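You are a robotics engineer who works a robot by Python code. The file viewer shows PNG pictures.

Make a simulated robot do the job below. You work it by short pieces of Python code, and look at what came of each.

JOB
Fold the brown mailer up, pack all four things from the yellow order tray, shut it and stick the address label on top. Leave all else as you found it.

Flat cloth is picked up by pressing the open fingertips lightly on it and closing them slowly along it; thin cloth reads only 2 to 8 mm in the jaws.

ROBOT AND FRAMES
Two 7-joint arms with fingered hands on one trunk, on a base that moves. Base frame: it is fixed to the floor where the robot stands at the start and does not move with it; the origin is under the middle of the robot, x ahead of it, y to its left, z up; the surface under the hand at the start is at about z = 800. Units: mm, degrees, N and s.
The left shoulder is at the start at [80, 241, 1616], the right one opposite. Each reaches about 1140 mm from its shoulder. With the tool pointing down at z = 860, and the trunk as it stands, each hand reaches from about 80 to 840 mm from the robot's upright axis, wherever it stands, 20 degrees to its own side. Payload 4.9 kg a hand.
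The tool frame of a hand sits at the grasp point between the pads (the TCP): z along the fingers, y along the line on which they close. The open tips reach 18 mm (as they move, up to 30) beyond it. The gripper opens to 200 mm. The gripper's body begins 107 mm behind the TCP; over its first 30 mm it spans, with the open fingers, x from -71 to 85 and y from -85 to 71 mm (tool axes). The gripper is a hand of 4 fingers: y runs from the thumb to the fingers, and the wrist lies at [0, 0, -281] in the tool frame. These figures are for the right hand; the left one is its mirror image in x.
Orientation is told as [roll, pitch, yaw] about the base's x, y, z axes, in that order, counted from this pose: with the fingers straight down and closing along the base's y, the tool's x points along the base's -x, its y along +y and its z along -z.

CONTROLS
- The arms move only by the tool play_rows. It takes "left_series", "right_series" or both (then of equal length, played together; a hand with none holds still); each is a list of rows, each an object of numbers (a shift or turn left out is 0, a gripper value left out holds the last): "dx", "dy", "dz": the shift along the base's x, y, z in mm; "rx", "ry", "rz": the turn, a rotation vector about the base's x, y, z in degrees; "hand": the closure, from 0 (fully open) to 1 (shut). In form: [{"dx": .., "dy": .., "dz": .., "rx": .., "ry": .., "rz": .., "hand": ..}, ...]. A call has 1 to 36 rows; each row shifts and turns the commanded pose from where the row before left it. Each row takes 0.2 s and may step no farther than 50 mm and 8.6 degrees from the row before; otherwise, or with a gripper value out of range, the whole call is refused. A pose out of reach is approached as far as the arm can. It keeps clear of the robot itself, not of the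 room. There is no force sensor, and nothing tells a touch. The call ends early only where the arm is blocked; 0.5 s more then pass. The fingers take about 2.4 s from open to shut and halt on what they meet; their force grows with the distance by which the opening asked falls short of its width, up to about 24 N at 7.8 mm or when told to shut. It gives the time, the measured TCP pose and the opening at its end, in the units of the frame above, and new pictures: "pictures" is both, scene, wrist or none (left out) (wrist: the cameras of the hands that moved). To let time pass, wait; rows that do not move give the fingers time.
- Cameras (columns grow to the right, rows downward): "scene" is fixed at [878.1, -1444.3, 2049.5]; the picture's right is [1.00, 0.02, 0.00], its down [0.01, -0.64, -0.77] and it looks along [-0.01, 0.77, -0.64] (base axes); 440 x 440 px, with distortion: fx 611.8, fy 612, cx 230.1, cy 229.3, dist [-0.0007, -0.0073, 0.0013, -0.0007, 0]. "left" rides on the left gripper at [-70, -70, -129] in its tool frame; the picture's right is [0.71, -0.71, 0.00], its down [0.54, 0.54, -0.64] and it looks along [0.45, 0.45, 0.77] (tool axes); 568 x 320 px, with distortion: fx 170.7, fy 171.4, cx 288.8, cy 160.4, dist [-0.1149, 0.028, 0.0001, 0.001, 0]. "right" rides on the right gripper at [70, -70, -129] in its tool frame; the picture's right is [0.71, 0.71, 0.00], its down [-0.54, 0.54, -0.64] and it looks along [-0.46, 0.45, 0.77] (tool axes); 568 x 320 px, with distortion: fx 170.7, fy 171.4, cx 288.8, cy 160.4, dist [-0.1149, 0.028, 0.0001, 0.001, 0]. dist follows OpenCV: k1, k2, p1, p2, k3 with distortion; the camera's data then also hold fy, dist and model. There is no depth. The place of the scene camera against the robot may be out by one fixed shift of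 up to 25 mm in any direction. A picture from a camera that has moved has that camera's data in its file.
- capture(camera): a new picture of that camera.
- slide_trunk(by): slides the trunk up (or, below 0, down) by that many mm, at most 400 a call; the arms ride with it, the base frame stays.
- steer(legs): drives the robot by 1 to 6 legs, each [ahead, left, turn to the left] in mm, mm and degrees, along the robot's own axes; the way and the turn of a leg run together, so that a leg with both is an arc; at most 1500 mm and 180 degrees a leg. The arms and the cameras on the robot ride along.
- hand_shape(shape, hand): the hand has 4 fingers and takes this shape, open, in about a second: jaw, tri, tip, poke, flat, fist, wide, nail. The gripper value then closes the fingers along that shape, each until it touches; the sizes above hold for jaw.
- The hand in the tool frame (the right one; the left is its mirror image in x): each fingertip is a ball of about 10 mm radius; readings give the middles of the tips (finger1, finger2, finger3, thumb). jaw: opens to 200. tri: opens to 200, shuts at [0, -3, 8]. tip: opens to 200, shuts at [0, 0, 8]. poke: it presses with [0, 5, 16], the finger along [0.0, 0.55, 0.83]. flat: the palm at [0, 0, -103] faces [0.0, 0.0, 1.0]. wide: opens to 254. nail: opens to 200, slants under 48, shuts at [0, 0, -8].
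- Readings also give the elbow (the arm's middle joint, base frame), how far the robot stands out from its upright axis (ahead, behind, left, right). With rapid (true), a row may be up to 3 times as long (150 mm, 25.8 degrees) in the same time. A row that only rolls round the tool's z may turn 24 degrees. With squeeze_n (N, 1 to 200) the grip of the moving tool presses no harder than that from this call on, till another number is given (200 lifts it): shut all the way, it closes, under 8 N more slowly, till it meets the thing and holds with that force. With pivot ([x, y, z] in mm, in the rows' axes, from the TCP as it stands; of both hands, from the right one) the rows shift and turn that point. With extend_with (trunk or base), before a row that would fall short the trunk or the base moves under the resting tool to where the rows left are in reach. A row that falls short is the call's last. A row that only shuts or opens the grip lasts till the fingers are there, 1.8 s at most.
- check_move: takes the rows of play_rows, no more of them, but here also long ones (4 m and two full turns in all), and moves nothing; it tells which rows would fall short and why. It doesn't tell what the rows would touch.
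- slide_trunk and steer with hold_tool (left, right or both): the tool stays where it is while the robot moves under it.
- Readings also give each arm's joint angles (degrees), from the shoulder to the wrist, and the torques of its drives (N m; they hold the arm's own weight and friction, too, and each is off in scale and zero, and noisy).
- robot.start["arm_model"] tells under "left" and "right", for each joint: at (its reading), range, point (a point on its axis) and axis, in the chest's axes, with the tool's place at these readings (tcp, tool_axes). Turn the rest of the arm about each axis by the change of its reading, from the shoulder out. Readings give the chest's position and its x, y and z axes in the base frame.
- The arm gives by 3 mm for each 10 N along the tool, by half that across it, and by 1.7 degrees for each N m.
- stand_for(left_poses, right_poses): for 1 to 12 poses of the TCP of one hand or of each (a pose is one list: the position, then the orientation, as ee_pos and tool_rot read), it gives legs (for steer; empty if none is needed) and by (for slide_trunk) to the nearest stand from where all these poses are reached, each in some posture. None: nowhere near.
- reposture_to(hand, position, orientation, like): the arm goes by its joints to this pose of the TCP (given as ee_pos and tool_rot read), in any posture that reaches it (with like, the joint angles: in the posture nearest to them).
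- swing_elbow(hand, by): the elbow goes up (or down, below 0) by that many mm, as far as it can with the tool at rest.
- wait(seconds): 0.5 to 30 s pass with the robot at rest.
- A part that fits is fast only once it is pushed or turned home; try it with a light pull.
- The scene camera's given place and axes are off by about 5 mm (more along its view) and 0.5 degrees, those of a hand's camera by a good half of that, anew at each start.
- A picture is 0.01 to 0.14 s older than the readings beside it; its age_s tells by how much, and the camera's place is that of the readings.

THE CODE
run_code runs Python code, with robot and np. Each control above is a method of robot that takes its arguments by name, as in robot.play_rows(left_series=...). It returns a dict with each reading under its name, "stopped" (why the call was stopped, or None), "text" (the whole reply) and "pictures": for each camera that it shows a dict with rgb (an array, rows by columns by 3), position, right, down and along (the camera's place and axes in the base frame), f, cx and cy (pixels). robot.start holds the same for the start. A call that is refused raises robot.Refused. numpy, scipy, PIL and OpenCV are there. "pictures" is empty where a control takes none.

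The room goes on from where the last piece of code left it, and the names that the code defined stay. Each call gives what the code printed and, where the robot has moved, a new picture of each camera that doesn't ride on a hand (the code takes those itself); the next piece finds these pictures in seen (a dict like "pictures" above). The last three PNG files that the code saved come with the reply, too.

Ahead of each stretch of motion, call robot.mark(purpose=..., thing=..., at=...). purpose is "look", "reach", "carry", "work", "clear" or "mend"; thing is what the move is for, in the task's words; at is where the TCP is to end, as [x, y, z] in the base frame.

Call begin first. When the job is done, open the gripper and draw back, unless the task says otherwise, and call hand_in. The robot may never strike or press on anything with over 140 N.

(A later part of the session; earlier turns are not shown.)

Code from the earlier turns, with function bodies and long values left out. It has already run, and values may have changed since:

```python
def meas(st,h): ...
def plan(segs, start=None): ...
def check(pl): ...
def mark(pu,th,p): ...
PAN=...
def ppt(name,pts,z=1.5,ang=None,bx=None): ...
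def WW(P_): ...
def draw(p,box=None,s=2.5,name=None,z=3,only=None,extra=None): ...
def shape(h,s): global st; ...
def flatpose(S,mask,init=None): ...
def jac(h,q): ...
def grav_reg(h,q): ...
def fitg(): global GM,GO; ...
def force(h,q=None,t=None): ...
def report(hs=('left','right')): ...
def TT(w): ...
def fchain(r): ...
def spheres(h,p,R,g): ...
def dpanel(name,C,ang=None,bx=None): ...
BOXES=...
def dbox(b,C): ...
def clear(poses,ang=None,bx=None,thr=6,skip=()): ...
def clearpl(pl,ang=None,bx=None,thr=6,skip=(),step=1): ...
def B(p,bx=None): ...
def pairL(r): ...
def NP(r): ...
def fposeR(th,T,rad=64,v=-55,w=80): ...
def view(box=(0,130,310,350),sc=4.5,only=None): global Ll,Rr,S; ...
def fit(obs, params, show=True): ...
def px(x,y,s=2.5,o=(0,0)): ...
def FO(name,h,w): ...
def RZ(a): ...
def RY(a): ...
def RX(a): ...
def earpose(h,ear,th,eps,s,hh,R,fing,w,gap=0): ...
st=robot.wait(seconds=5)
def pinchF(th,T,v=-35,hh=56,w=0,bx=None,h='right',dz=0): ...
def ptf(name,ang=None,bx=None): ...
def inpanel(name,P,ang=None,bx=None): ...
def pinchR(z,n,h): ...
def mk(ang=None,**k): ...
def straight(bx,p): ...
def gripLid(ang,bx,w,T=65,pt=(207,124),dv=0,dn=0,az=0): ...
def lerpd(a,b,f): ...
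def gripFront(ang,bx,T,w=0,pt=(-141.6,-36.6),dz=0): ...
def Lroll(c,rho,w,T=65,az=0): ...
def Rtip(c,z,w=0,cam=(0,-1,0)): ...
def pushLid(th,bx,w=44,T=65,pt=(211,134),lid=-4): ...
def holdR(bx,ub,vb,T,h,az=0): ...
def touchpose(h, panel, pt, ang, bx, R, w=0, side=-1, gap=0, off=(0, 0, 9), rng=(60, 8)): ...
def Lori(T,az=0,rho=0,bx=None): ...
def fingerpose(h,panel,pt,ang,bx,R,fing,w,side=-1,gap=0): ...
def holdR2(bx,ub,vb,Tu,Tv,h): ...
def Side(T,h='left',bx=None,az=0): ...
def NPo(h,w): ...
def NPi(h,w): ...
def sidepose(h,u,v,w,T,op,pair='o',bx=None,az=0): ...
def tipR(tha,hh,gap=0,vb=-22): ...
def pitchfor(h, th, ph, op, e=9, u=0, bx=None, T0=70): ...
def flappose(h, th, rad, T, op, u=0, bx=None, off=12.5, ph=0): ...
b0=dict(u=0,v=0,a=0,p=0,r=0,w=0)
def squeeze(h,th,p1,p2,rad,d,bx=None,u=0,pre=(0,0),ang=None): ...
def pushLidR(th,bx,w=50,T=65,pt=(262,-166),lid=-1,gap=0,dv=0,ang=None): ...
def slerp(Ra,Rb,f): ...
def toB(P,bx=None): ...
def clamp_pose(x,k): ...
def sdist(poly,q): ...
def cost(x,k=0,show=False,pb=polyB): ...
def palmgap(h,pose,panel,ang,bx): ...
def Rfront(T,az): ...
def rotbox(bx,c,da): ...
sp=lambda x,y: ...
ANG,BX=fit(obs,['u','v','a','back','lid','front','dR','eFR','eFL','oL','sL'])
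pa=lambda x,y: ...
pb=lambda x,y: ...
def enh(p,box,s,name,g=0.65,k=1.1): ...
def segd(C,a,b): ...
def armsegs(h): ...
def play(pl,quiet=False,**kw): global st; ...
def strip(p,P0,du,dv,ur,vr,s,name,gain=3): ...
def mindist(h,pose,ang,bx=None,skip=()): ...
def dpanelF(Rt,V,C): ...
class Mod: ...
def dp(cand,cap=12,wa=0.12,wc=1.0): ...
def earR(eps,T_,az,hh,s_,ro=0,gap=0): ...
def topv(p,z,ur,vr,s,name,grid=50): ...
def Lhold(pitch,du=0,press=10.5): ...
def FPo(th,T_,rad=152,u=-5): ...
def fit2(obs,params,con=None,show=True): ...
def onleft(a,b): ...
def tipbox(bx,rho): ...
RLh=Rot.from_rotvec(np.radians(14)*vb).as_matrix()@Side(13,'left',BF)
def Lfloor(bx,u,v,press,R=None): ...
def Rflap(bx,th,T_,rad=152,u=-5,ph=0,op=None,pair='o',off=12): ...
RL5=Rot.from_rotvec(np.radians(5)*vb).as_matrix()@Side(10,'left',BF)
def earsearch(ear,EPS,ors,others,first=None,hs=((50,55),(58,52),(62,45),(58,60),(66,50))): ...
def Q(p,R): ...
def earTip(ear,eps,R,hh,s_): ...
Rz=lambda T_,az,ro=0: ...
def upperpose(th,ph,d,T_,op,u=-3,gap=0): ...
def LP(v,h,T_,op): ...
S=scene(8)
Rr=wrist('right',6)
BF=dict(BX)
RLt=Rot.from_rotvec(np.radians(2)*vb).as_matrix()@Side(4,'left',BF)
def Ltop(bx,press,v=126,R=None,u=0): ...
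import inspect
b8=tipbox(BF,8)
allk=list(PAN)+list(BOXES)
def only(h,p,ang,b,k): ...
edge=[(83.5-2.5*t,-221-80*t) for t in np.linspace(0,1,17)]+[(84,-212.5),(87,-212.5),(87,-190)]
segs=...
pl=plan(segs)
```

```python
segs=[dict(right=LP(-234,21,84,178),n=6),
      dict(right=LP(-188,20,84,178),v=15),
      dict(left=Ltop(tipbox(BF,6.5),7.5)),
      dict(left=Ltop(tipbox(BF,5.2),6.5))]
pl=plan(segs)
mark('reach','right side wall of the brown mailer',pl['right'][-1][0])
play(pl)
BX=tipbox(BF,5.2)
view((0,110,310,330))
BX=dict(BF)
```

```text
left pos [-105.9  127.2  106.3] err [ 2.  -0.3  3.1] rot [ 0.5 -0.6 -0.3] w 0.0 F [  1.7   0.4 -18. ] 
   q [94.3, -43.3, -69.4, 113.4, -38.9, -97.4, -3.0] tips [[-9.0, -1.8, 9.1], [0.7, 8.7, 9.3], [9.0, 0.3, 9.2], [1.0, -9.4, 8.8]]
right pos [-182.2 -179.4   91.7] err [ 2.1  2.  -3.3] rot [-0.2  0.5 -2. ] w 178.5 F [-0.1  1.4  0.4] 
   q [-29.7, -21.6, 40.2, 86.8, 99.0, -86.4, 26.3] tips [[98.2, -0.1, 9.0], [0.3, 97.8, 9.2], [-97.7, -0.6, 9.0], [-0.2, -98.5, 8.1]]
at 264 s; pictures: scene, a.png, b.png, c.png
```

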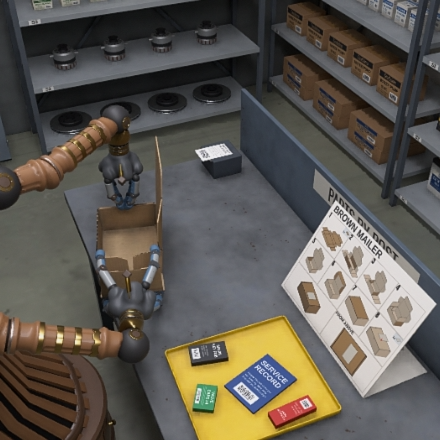

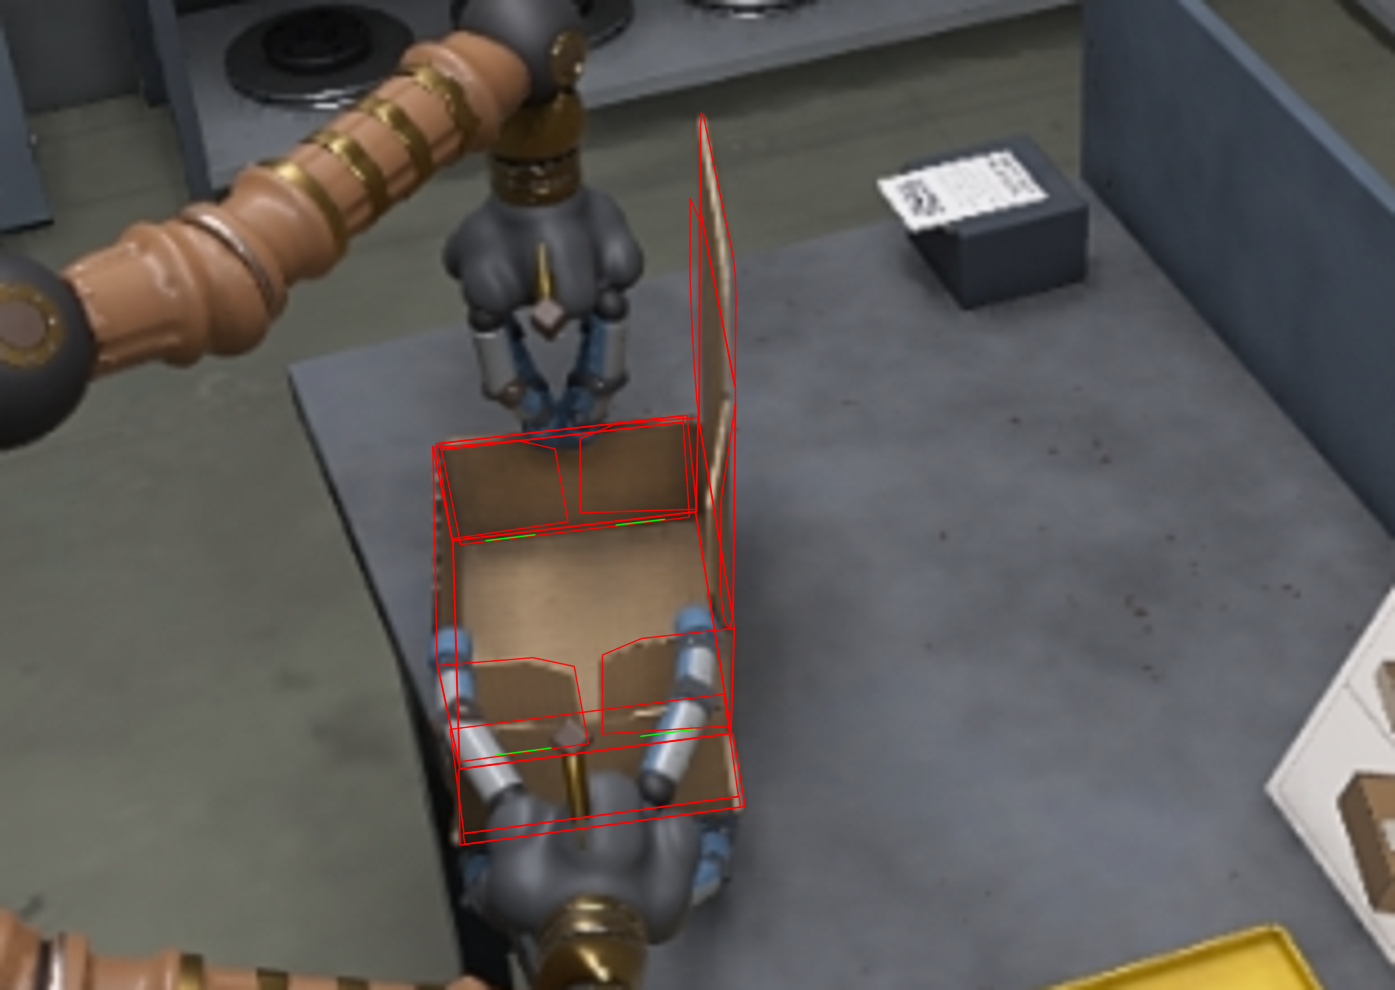

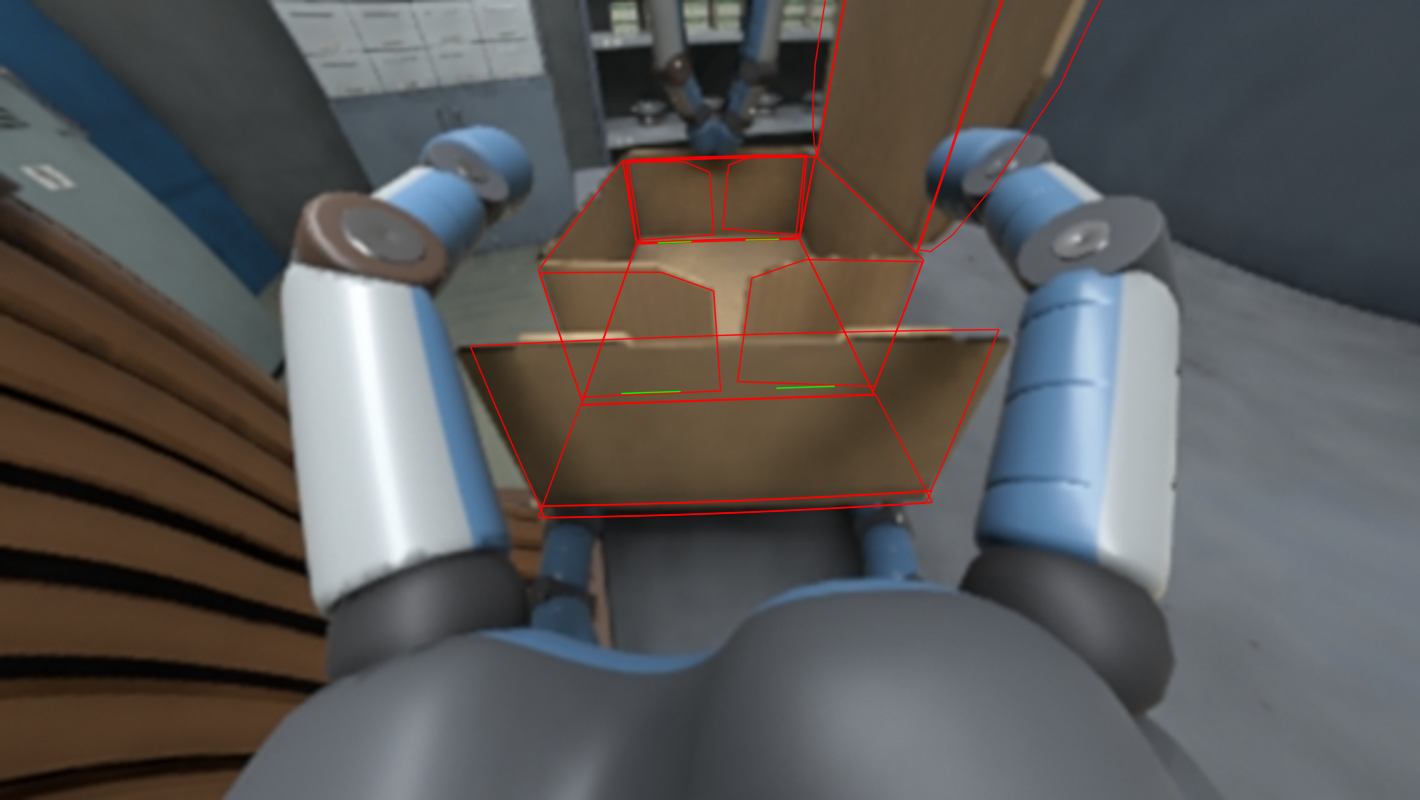

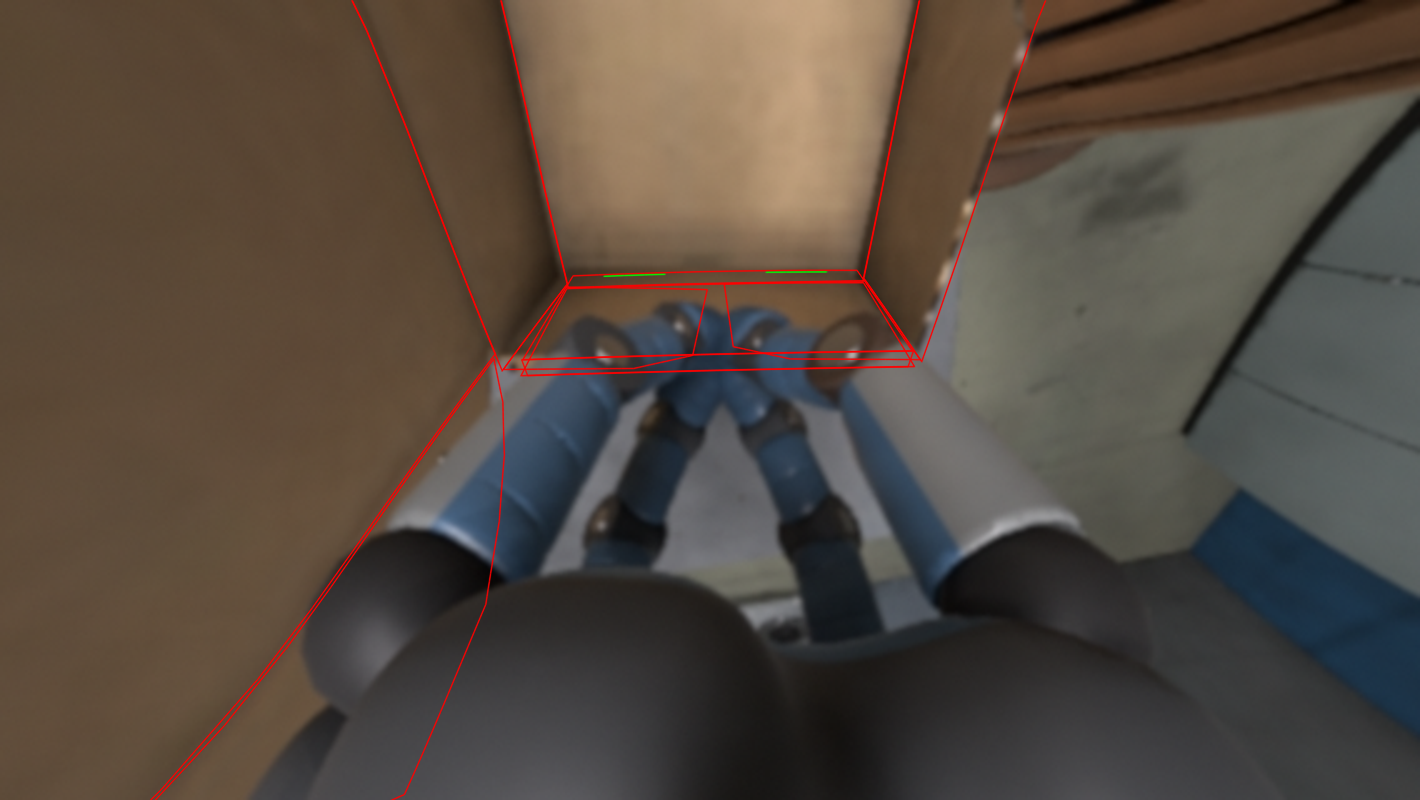

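```python
b5=tipbox(BF,5)
t0=Ltop(b5,-14); f1=Lfloor(b5,4,62,-100,RL5); f2=Lfloor(b5,4,52,-14,RL5); f3=Lfloor(BF,4,50,9,RL5)
pl=plan([dict(left=t0,v=11),dict(left=f1,v=35),dict(left=f2,v=35),dict(left=f3,v=8)])
check(pl)
for i in range(len(pl['left'])): print(i,np.round(toB(pl['left'][i][0])),mindist('left',pl['left'][i],ANG,b5))
```

```text
left 11 rows: every row is in reach
left fingertips at the last pose, as now bent (base frame): [[571.0, -21.0, 805.0], [569.0, -8.0, 803.0], [557.0, -10.0, 804.0], [559.0, -23.0, 806.0]]
0 [ -1. 127. 113.] (9.5, 'f2tip', 'sL')
1 [ -1. 127. 124.] (19.7, 'f2tip', 'sL')
2 [ -2.  92. 127.] (30.7, 'body', 'lid')
3 [ -2.  58. 131.] (27.8, 'body', 'lid')
4 [ -2.  55. 103.] (25.4, 'body', 'lid')
5 [-2. 51. 75.] (22.6, 'f20', 'iL')
6 [-2. 48. 46.] (15.7, 'f2tip', 'base')
7 [-2. 47. 39.] (8.1, 'f2tip', 'base')
8 [-2. 46. 31.] (0.6, 'f2tip', 'base')
9 [-2. 45. 24.] (-6.9, 'f2tip', 'base')
10 [-2. 44. 16.] (-10.5, 'f1tip', 'base')
at 264 s; pictures: scene
```

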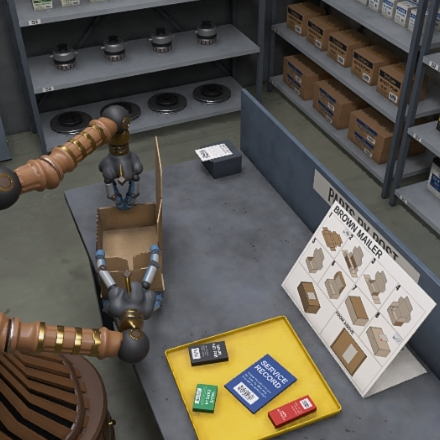

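```python
mark('work','right side wall of the brown mailer',pl['left'][-1][0])
play(pl)
ANG.update(oR=27,sR=86)
view((0,110,310,330))
```

```text
left pos [-126.4   50.3   24.4] err [1.5 3.  8.2] rot [ 0.6 -0.5 -0.3] w 0.0 F [  1.8  -2.9 -29.5] 
   q [92.9, -44.8, -64.9, 100.8, -36.4, -90.5, 3.4] tips [[-9.0, -1.8, 9.1], [-0.5, 8.5, 7.3], [9.3, -1.0, 9.0], [1.0, -9.4, 8.8]]
right pos [-182.5 -179.6   91.7] err [ 1.8  1.8 -3.3] rot [-0.3  0.4 -1.9] w 179.7 F [0.2 1.4 3.2] 
   q [-29.7, -21.4, 40.1, 86.4, 98.9, -86.4, 25.8] tips [[98.2, -0.1, 9.0], [-0.8, 100.1, 8.2], [-98.8, 0.8, 7.6], [-0.2, -98.5, 8.1]]
at 267 s; pictures: scene, a.png, b.png, c.png
```

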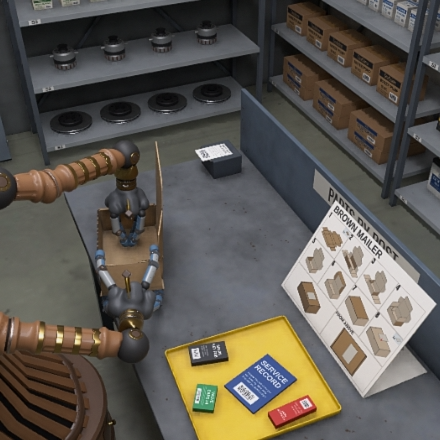

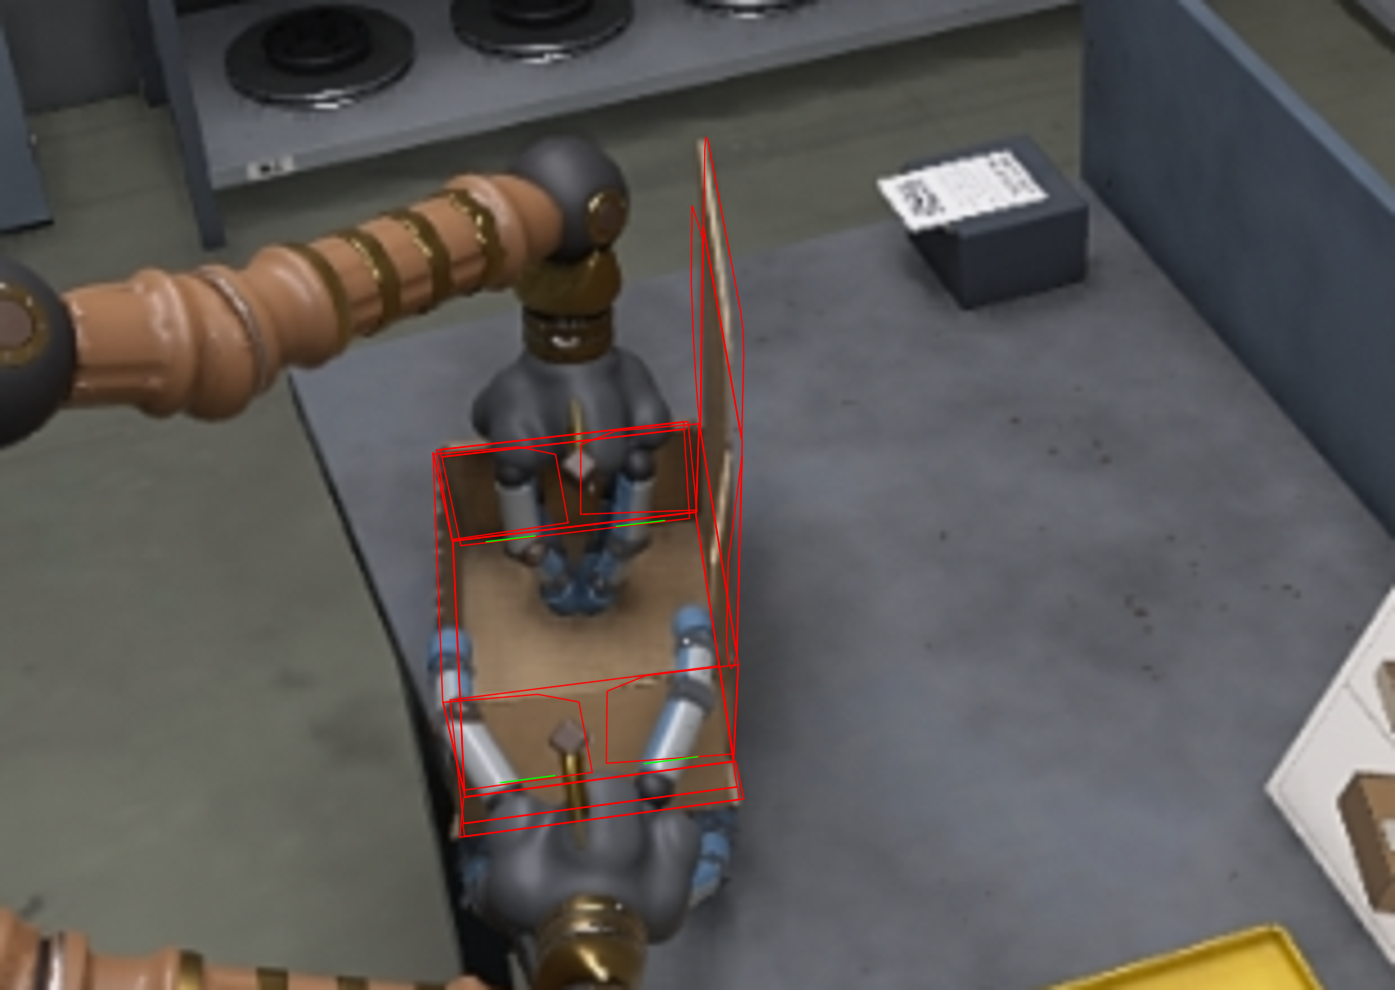

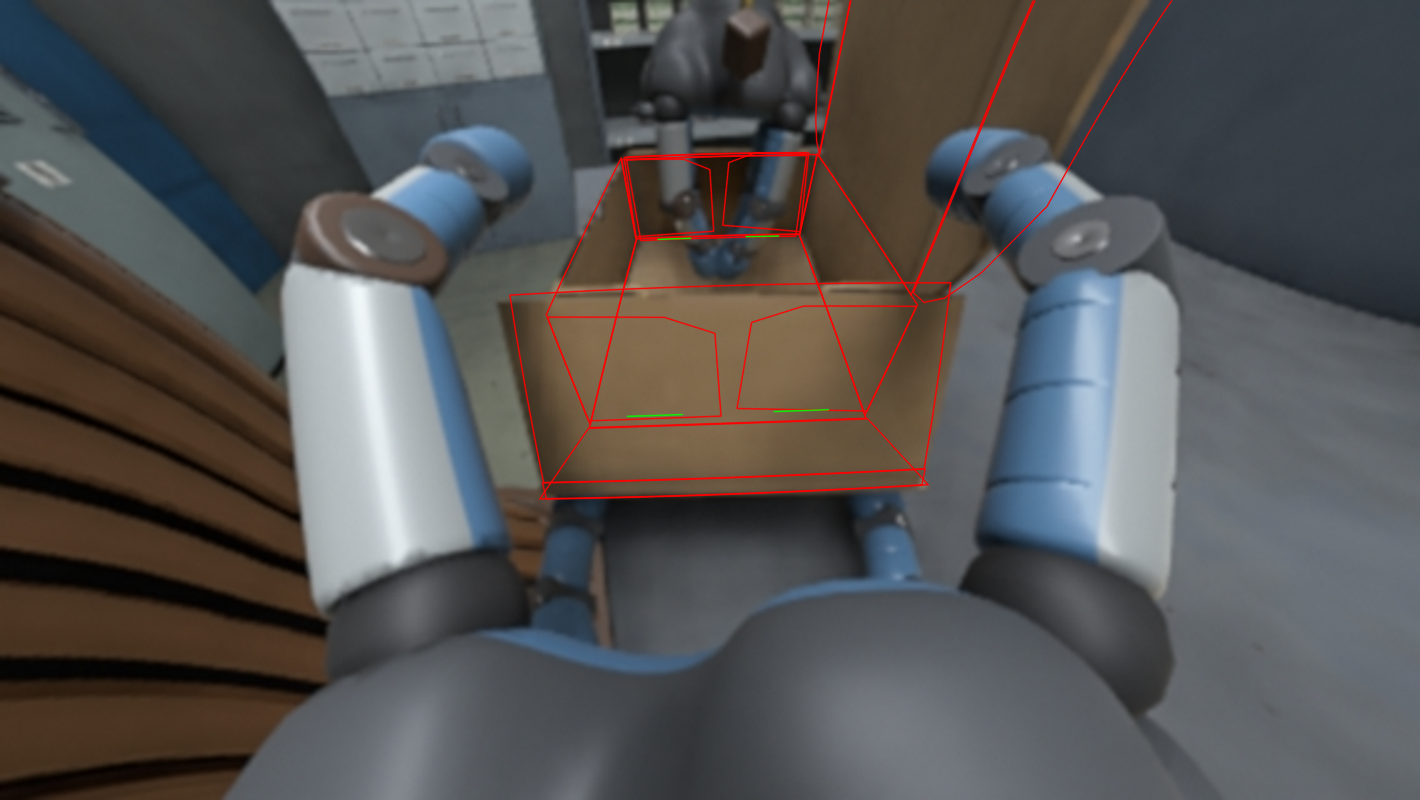

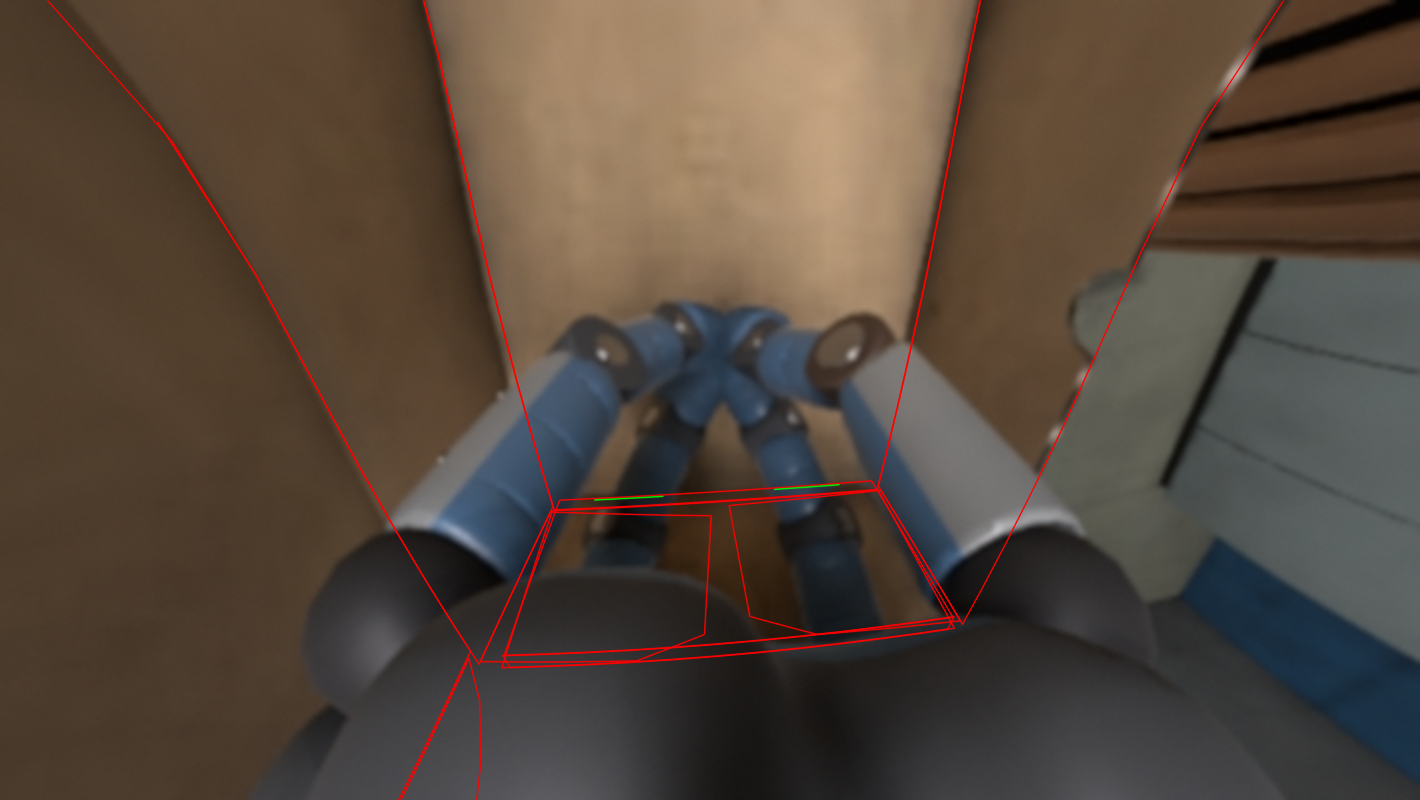

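```python
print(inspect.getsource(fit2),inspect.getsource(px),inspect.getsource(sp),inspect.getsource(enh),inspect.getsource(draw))
enh(Rr,(330,0,500,150),8,'a.png')
enh(S,(120,130,200,310),6,'b.png')
```

```text
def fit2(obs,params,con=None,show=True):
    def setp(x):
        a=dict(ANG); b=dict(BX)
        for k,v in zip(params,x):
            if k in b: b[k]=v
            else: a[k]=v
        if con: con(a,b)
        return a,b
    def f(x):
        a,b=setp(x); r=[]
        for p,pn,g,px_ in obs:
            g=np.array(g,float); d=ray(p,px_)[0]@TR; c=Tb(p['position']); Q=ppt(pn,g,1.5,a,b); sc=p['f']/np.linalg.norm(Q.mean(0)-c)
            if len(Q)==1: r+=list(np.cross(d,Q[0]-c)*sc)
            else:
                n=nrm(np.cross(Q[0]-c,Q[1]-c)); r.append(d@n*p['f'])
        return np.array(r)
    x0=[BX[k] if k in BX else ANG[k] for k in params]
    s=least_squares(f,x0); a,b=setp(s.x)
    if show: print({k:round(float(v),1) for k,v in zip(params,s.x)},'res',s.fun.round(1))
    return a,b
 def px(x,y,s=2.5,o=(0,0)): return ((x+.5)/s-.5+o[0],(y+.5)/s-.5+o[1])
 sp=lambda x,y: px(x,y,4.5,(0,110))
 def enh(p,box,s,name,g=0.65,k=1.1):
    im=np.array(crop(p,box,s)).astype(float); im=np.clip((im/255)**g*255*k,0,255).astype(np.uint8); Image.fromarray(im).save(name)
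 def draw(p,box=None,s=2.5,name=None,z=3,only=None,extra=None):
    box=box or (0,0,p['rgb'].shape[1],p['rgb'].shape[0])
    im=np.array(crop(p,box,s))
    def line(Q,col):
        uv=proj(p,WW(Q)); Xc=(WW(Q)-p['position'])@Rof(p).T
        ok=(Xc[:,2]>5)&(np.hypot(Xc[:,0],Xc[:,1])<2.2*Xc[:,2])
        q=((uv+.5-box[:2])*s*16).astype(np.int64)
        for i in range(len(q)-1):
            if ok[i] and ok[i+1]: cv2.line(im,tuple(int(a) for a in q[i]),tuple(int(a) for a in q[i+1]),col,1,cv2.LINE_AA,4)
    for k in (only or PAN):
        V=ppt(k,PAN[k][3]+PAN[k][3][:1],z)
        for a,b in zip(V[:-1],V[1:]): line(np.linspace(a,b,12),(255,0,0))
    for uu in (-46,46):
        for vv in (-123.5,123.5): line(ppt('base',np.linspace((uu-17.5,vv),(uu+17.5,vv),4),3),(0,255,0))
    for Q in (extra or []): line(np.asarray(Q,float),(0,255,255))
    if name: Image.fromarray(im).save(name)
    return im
at 267 s; pictures: a.png, b.png
```

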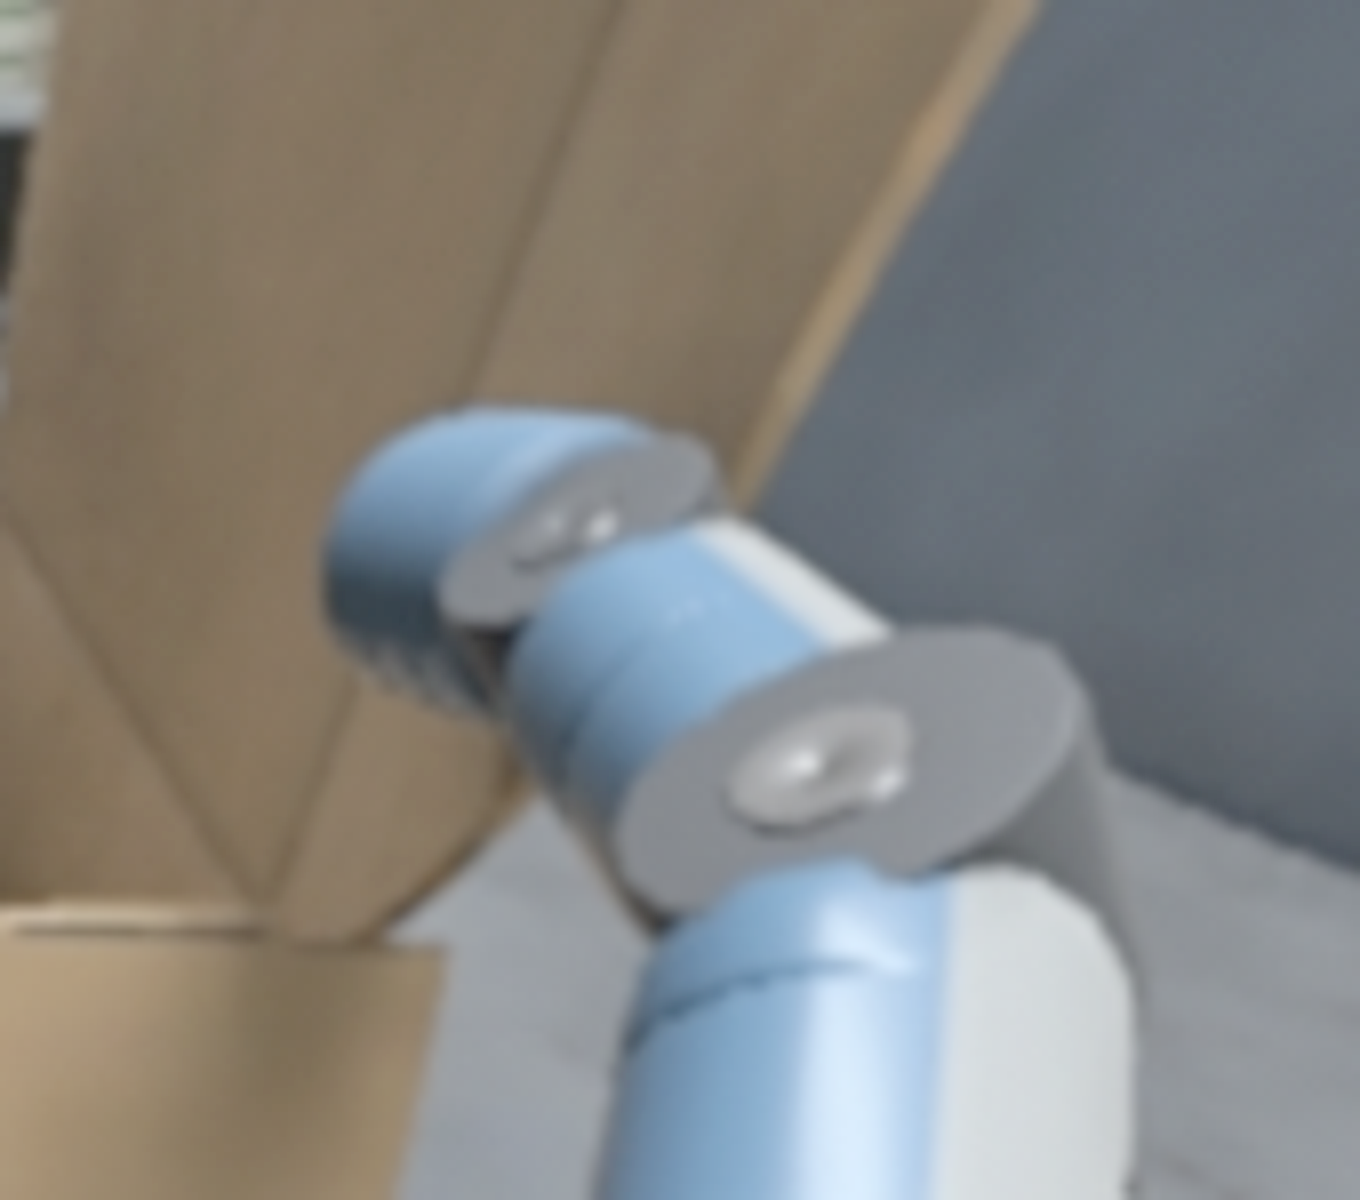

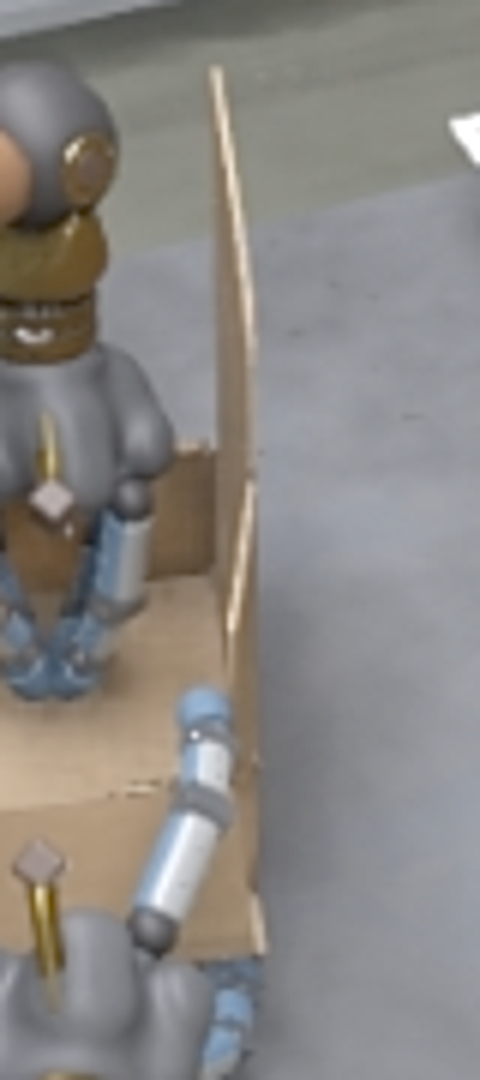

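```python
q=lambda x,y: px(x,y,8,(330,0)); s_=lambda x,y: px(x,y,6,(120,130))
obs=[(Rr,'lid',[(170,-120),(330,-120)],q(620,10)),(Rr,'lid',[(170,-120),(330,-120)],q(470,385)),(Rr,'lid',[(170,-120),(330,-120)],q(285,880)),
     (Rr,'dR',[(242,-194),(305,-194)],q(1010,10)),(Rr,'dR',[(242,-194),(305,-194)],q(760,460)),
     (S,'dR',[(242,-194),(305,-194)],s_(232,630)),(S,'lid',[(170,-120),(330,-120)],s_(250,490)),
     (Rr,'iR',[(81,-301)],q(445,945)),(Rr,'iR',[(-81,-301)],px(499,303))]
a,b=fit2(obs,['lid','dR','back','sR'])
a,b=fit2(obs,['lid','dR','sR'])
for lid,dR in ((a['lid'],a['dR']),):
    out=[]
    for th in (27,40,55,70,80,90):
      for ph in (82,92):
        A=mk(ANG,oR=th,sR=ph,iR=0,lid=lid,dR=dR)
        P=np.vstack([ppt('iR',edge[:17],1.5,A,BF),ppt('oR',edge[17:],1.5,A,BF)])
        out.append((th,ph,round(float(dpanel('dR',P,A,BF).min()),1),round(float(dpanel('lid',P,A,BF).min()),1)))
    print(lid,out)
```

```text
{'lid': 1.0, 'dR': 12.2, 'back': 85.6, 'sR': 78.8} res [ 0.5 -0.1 -0.2  0.1  0.1 -0.5 -0.5  1.6 -1.6  0.2  0.7  0.7  0.9]
{'lid': 3.8, 'dR': 12.3, 'sR': 78.8} res [ 0.6 -0.5 -1.5  0.3 -0.2 -0.2 -0.2  1.6 -1.6  0.2  0.7  0.7  0.9]
3.82947096659376 [(27, 82, 3.7, 57.5), (27, 92, 3.9, 43.8), (40, 82, 3.8, 30.9), (40, 92, 5.2, 20.4), (55, 82, 5.5, 13.4), (55, 92, 6.7, 12.5), (70, 82, 6.8, 11.5), (70, 92, 8.2, 11.1), (80, 82, 8.1, 10.6), (80, 92, 9.2, 10.4), (90, 82, 7.0, 9.9), (90, 92, 7.0, 9.9)]
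at 267 s; pictures: none, as the robot has not moved
```

```python
import linecache
ANG.update(lid=3.8,dR=12.3,sR=79)
keys=sorted([k for k in linecache.cache if k.startswith('code')],key=lambda k:int(k[4:]))
print(len(keys))
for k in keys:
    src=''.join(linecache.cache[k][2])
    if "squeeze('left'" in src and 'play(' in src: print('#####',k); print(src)
```

```text
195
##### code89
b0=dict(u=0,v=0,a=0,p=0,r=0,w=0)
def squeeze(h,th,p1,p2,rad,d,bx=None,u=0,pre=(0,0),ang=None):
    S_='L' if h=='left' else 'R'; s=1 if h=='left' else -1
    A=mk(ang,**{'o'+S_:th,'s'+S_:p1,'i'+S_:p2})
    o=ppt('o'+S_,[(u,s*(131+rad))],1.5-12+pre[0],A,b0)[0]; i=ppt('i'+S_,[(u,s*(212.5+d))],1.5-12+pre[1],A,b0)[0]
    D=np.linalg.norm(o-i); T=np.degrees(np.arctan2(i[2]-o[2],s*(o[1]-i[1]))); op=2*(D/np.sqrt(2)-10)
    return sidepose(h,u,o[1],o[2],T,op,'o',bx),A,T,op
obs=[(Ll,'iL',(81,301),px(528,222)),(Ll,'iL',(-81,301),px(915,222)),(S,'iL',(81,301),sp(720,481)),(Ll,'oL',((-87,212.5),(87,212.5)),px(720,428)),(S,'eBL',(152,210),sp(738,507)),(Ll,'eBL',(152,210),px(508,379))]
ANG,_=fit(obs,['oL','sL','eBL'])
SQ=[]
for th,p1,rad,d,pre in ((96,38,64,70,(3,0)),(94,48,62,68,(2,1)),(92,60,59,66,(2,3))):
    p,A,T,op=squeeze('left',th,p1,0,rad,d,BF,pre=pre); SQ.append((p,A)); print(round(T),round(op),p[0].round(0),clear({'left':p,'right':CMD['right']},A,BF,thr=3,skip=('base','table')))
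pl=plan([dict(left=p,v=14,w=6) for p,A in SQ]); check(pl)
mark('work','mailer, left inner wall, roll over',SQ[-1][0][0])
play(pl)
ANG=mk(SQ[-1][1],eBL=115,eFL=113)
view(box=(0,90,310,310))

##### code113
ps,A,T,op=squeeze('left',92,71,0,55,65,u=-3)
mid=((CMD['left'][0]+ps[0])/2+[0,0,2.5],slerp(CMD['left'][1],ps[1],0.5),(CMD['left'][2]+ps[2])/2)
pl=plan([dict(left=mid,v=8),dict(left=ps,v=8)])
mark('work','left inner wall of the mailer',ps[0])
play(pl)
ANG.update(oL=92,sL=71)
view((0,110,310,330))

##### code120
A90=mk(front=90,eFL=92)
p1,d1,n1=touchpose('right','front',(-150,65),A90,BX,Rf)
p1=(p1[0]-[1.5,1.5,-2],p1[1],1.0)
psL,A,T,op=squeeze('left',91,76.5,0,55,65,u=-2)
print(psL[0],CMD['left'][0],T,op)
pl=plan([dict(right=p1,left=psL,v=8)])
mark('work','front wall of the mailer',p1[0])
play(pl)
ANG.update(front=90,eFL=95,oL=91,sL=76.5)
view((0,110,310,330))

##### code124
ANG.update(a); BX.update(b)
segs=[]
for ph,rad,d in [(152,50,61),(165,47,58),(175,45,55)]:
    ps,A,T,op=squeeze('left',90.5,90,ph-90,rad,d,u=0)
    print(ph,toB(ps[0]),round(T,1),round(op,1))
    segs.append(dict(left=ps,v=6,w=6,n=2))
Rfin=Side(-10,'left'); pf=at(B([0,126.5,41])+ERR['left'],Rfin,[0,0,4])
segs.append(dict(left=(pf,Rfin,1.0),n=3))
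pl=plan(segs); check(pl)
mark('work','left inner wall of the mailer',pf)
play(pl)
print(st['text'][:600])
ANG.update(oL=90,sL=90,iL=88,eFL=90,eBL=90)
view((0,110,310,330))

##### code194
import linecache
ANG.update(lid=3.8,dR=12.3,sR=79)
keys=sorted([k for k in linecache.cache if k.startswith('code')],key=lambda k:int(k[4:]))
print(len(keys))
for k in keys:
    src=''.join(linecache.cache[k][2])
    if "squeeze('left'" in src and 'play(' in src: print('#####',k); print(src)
at 267 s; pictures: none, as the robot has not moved
```

```python
def rr(h1,p1,p2):
    C1,r1,n1=spheres('left',*p1); C2,r2,n2=spheres('right',*p2)
    D=np.linalg.norm(C1[:,None]-C2[None],axis=2)-r1[:,None]-r2[None]; i,j=np.unravel_index(D.argmin(),D.shape)
    return round(float(D[i,j]),1),n1[i],n2[j]
Lm=(*meas(st,'left'),1.0)
SQ=[]
for th,ph,rad,d in ((33,55,62,75),(42,64,61,70),(52,70,60,66),(62,72,59,65),(72,72,58,65),(82,74,56,65),(90.5,76,55,65),(90.5,90,55,65),(90.5,105,54,64),(90.5,120,53,63),(90.5,135,52,62),(90.5,152,50,61),(90.5,165,47,58),(90.5,175,45,55)):
    p,A,T_,op=squeeze('right',th,min(ph,90),max(ph-90,0),rad,d,BF,u=-3)
    A2=mk(A,sR=max(79,min(ph,90)))
    SQ.append((p,A2))
    print(th,ph,round(T_),round(op),np.round(toB(p[0])),only('right',p,A2,BF,['dR','lid','back','front']),only('right',p,A2,BF,['iR']),only('right',p,A2,BF,['sR']),only('right',p,A2,BF,['oR']),only('right',p,A2,BF,['table']),rr(0,Lm,p))
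```

```text
33 55 104 119 [  -4. -212.   75.] (41.8, 'f1tip', 'dR') (13.2, 'f2tip', 'iR') (6.3, 'f2tip', 'sR') (-2.4, 'f2tip', 'oR') (-39.5, 'wrist', 'table') (168.4, 'cam', 'f1tip')
42 64 90 112 [  -4. -194.   85.] (29.5, 'f12', 'dR') (14.2, 'f2tip', 'iR') (7.3, 'f2tip', 'sR') (-1.6, 'f2tip', 'oR') (10.3, 'f20', 'table') (137.7, 'cam', 'f1tip')
52 70 76 106 [  -4. -177.   91.] (16.9, 'f11', 'dR') (15.0, 'f1tip', 'iR') (8.4, 'f3tip', 'sR') (-0.8, 'f2tip', 'oR') (31.3, 'f20', 'table') (111.1, 'cam', 'f1tip')
62 72 66 105 [  -4. -161.   96.] (13.4, 'f10', 'dR') (12.9, 'f1tip', 'iR') (9.7, 'f3tip', 'sR') (0.1, 'f2tip', 'oR') (42.0, 'f2tip', 'table') (89.1, 'cam', 'f1tip')
72 72 56 106 [  -4. -145.   99.] (19.8, 'f10', 'dR') (13.0, 'f1tip', 'iR') (11.1, 'f3tip', 'sR') (1.0, 'f3tip', 'oR') (47.0, 'f2tip', 'table') (70.3, 'cam', 'f1tip')
82 74 46 107 [  -4. -127.   98.] (25.5, 'body', 'dR') (10.8, 'f1tip', 'iR') (13.4, 'f2tip', 'sR') (1.9, 'f2tip', 'oR') (49.3, 'f2tip', 'table') (55.9, 'cam', 'f1tip')
90.5 76 36 107 [  -4. -113.   94.] (15.6, 'body', 'dR') (8.3, 'thtip', 'iR') (14.9, 'f3tip', 'sR') (2.5, 'f3tip', 'oR') (50.6, 'f2tip', 'table') (44.9, 'cam', 'f11')
90.5 90 26 102 [  -4. -110.   87.] (19.6, 'body', 'dR') (4.6, 'f1tip', 'iR') (14.3, 'f22', 'sR') (2.5, 'f2tip', 'oR') (50.6, 'f2tip', 'table') (40.1, 'cam', 'f11')
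90.5 105 17 95 [  -4. -109.   80.] (19.8, 'f20', 'dR') (3.8, 'f1tip', 'iR') (14.0, 'f22', 'sR') (2.5, 'f3tip', 'oR') (49.6, 'f2tip', 'table') (35.6, 'cam', 'f10')
90.5 120 8 86 [  -4. -109.   73.] (18.6, 'f20', 'dR') (2.8, 'f1tip', 'iR') (13.6, 'f32', 'sR') (2.5, 'f2tip', 'oR') (48.6, 'f2tip', 'table') (18.6, 'cam', 'cam')
90.5 135 0 74 [  -4. -111.   66.] (18.6, 'f20', 'dR') (1.5, 'f1tip', 'iR') (12.5, 'f22', 'sR') (2.5, 'f3tip', 'oR') (47.2, 'f1tip', 'table') (-5.4, 'cam', 'cam')
90.5 152 -10 60 [  -4. -116.   59.] (18.8, 'th0', 'front') (0.0, 'thtip', 'iR') (11.7, 'f21', 'sR') (2.5, 'f3tip', 'oR') (35.9, 'f1tip', 'table') (-17.4, 'body', 'cam')
90.5 165 -13 45 [  -4. -121.   56.] (19.0, 'th0', 'front') (-1.1, 'f1tip', 'iR') (12.7, 'f31', 'sR') (2.5, 'f2tip', 'oR') (32.0, 'f1tip', 'table') (-20.4, 'cam', 'body')
90.5 175 -14 33 [  -4. -125.   54.] (21.1, 'th0', 'front') (-1.9, 'thtip', 'iR') (14.3, 'f21', 'sR') (2.5, 'f3tip', 'oR') (31.5, 'f1tip', 'table') (-18.8, 'cam', 'body')
at 267 s; pictures: none, as the robot has not moved
```

```python
def lowp(th,rad,T_,op,pre=0):
    A=mk(ANG,oR=th); o=ppt('oR',[(-3,-(131+rad))],1.5-12+pre,A,b0)[0]
    return sidepose('right',-3,o[1],o[2],T_,op,'o',BF),A
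seq=[lowp(34,61,83,160),lowp(42,61,81,140),lowp(51,60,76,122),lowp(61,59,67,110)]
seq+=[(SQ[i][0],mk(ANG,oR=t)) for i,t in ((4,72),(5,82))]
p,A,T_,op=squeeze('right',90,76,0,55,65,BF,u=-3); seq.append((p,mk(ANG,oR=90)))
for p,A in seq: print(np.round(toB(p[0])),only('right',p,A,BF,['dR','lid','back','front']),only('right',p,A,BF,['iR']),only('right',p,A,BF,['oR']),only('right',p,A,BF,['table']))
pl=plan([dict(right=p,v=12,w=6) for p,A in seq]); check(pl)
print(len(pl['right']))
```

```text
[  -4. -191.   94.] (10.3, 'f12', 'dR') (13.4, 'f32', 'iR') (-2.3, 'f3tip', 'oR') (19.7, 'f2tip', 'table')
[  -4. -186.   95.] (14.7, 'f11', 'dR') (14.2, 'f2tip', 'iR') (-1.6, 'f3tip', 'oR') (27.4, 'f2tip', 'table')
[  -4. -176.   96.] (14.3, 'f11', 'dR') (15.3, 'f2tip', 'iR') (-0.9, 'f2tip', 'oR') (34.6, 'f2tip', 'table')
[  -4. -162.   97.] (12.2, 'f10', 'dR') (15.0, 'f1tip', 'iR') (0.0, 'f2tip', 'oR') (41.3, 'f3tip', 'table')
[  -4. -145.   99.] (19.8, 'f10', 'dR') (13.0, 'f1tip', 'iR') (1.0, 'f3tip', 'oR') (47.0, 'f2tip', 'table')
[  -4. -127.   98.] (25.5, 'body', 'dR') (10.8, 'f1tip', 'iR') (1.9, 'f2tip', 'oR') (49.3, 'f2tip', 'table')
[  -4. -114.   94.] (15.6, 'body', 'dR') (8.4, 'f1tip', 'iR') (2.5, 'f3tip', 'oR') (50.5, 'f2tip', 'table')
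right 14 rows: every row is in reach
right fingertips at the last pose, as now bent (base frame): [[651.0, -94.0, 926.0], [672.0, -206.0, 843.0], [534.0, -229.0, 840.0], [513.0, -117.0, 924.0]]
14
at 267 s; pictures: scene
```

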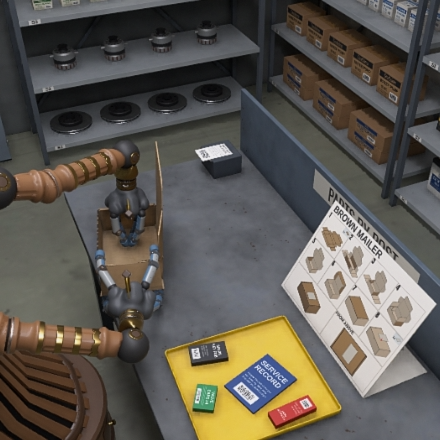

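```python
mark('work','right side wall of the brown mailer',pl['right'][-1][0])
play(pl)
ANG.update(oR=89,sR=79)
view((0,110,310,330))
```

```text
left pos [-126.3   50.2   24.4] err [1.6 3.  8.2] rot [ 0.6 -0.5 -0.2] w 0.0 F [  1.9  -3.3 -29.9] 
   q [92.9, -44.9, -65.0, 100.9, -36.5, -90.5, 3.5] tips [[-9.0, -1.8, 9.1], [0.0, 9.8, 8.1], [9.3, -1.0, 9.0], [1.0, -9.4, 8.8]]
right pos [-163.6 -104.3   91.1] err [ 3.1  2.3 -3.2] rot [-0.6 -1.1 -1.4] w 108.0 F [0.5 2.6 0.4] 
   q [-41.3, -23.8, 28.5, 119.1, 41.9, -78.0, 74.4] tips [[63.0, 0.9, 8.2], [-0.1, 63.8, 7.8], [-64.6, -1.0, 9.3], [-0.1, -64.3, 8.3]]
at 270 s; pictures: scene, a.png, b.png, c.png
```

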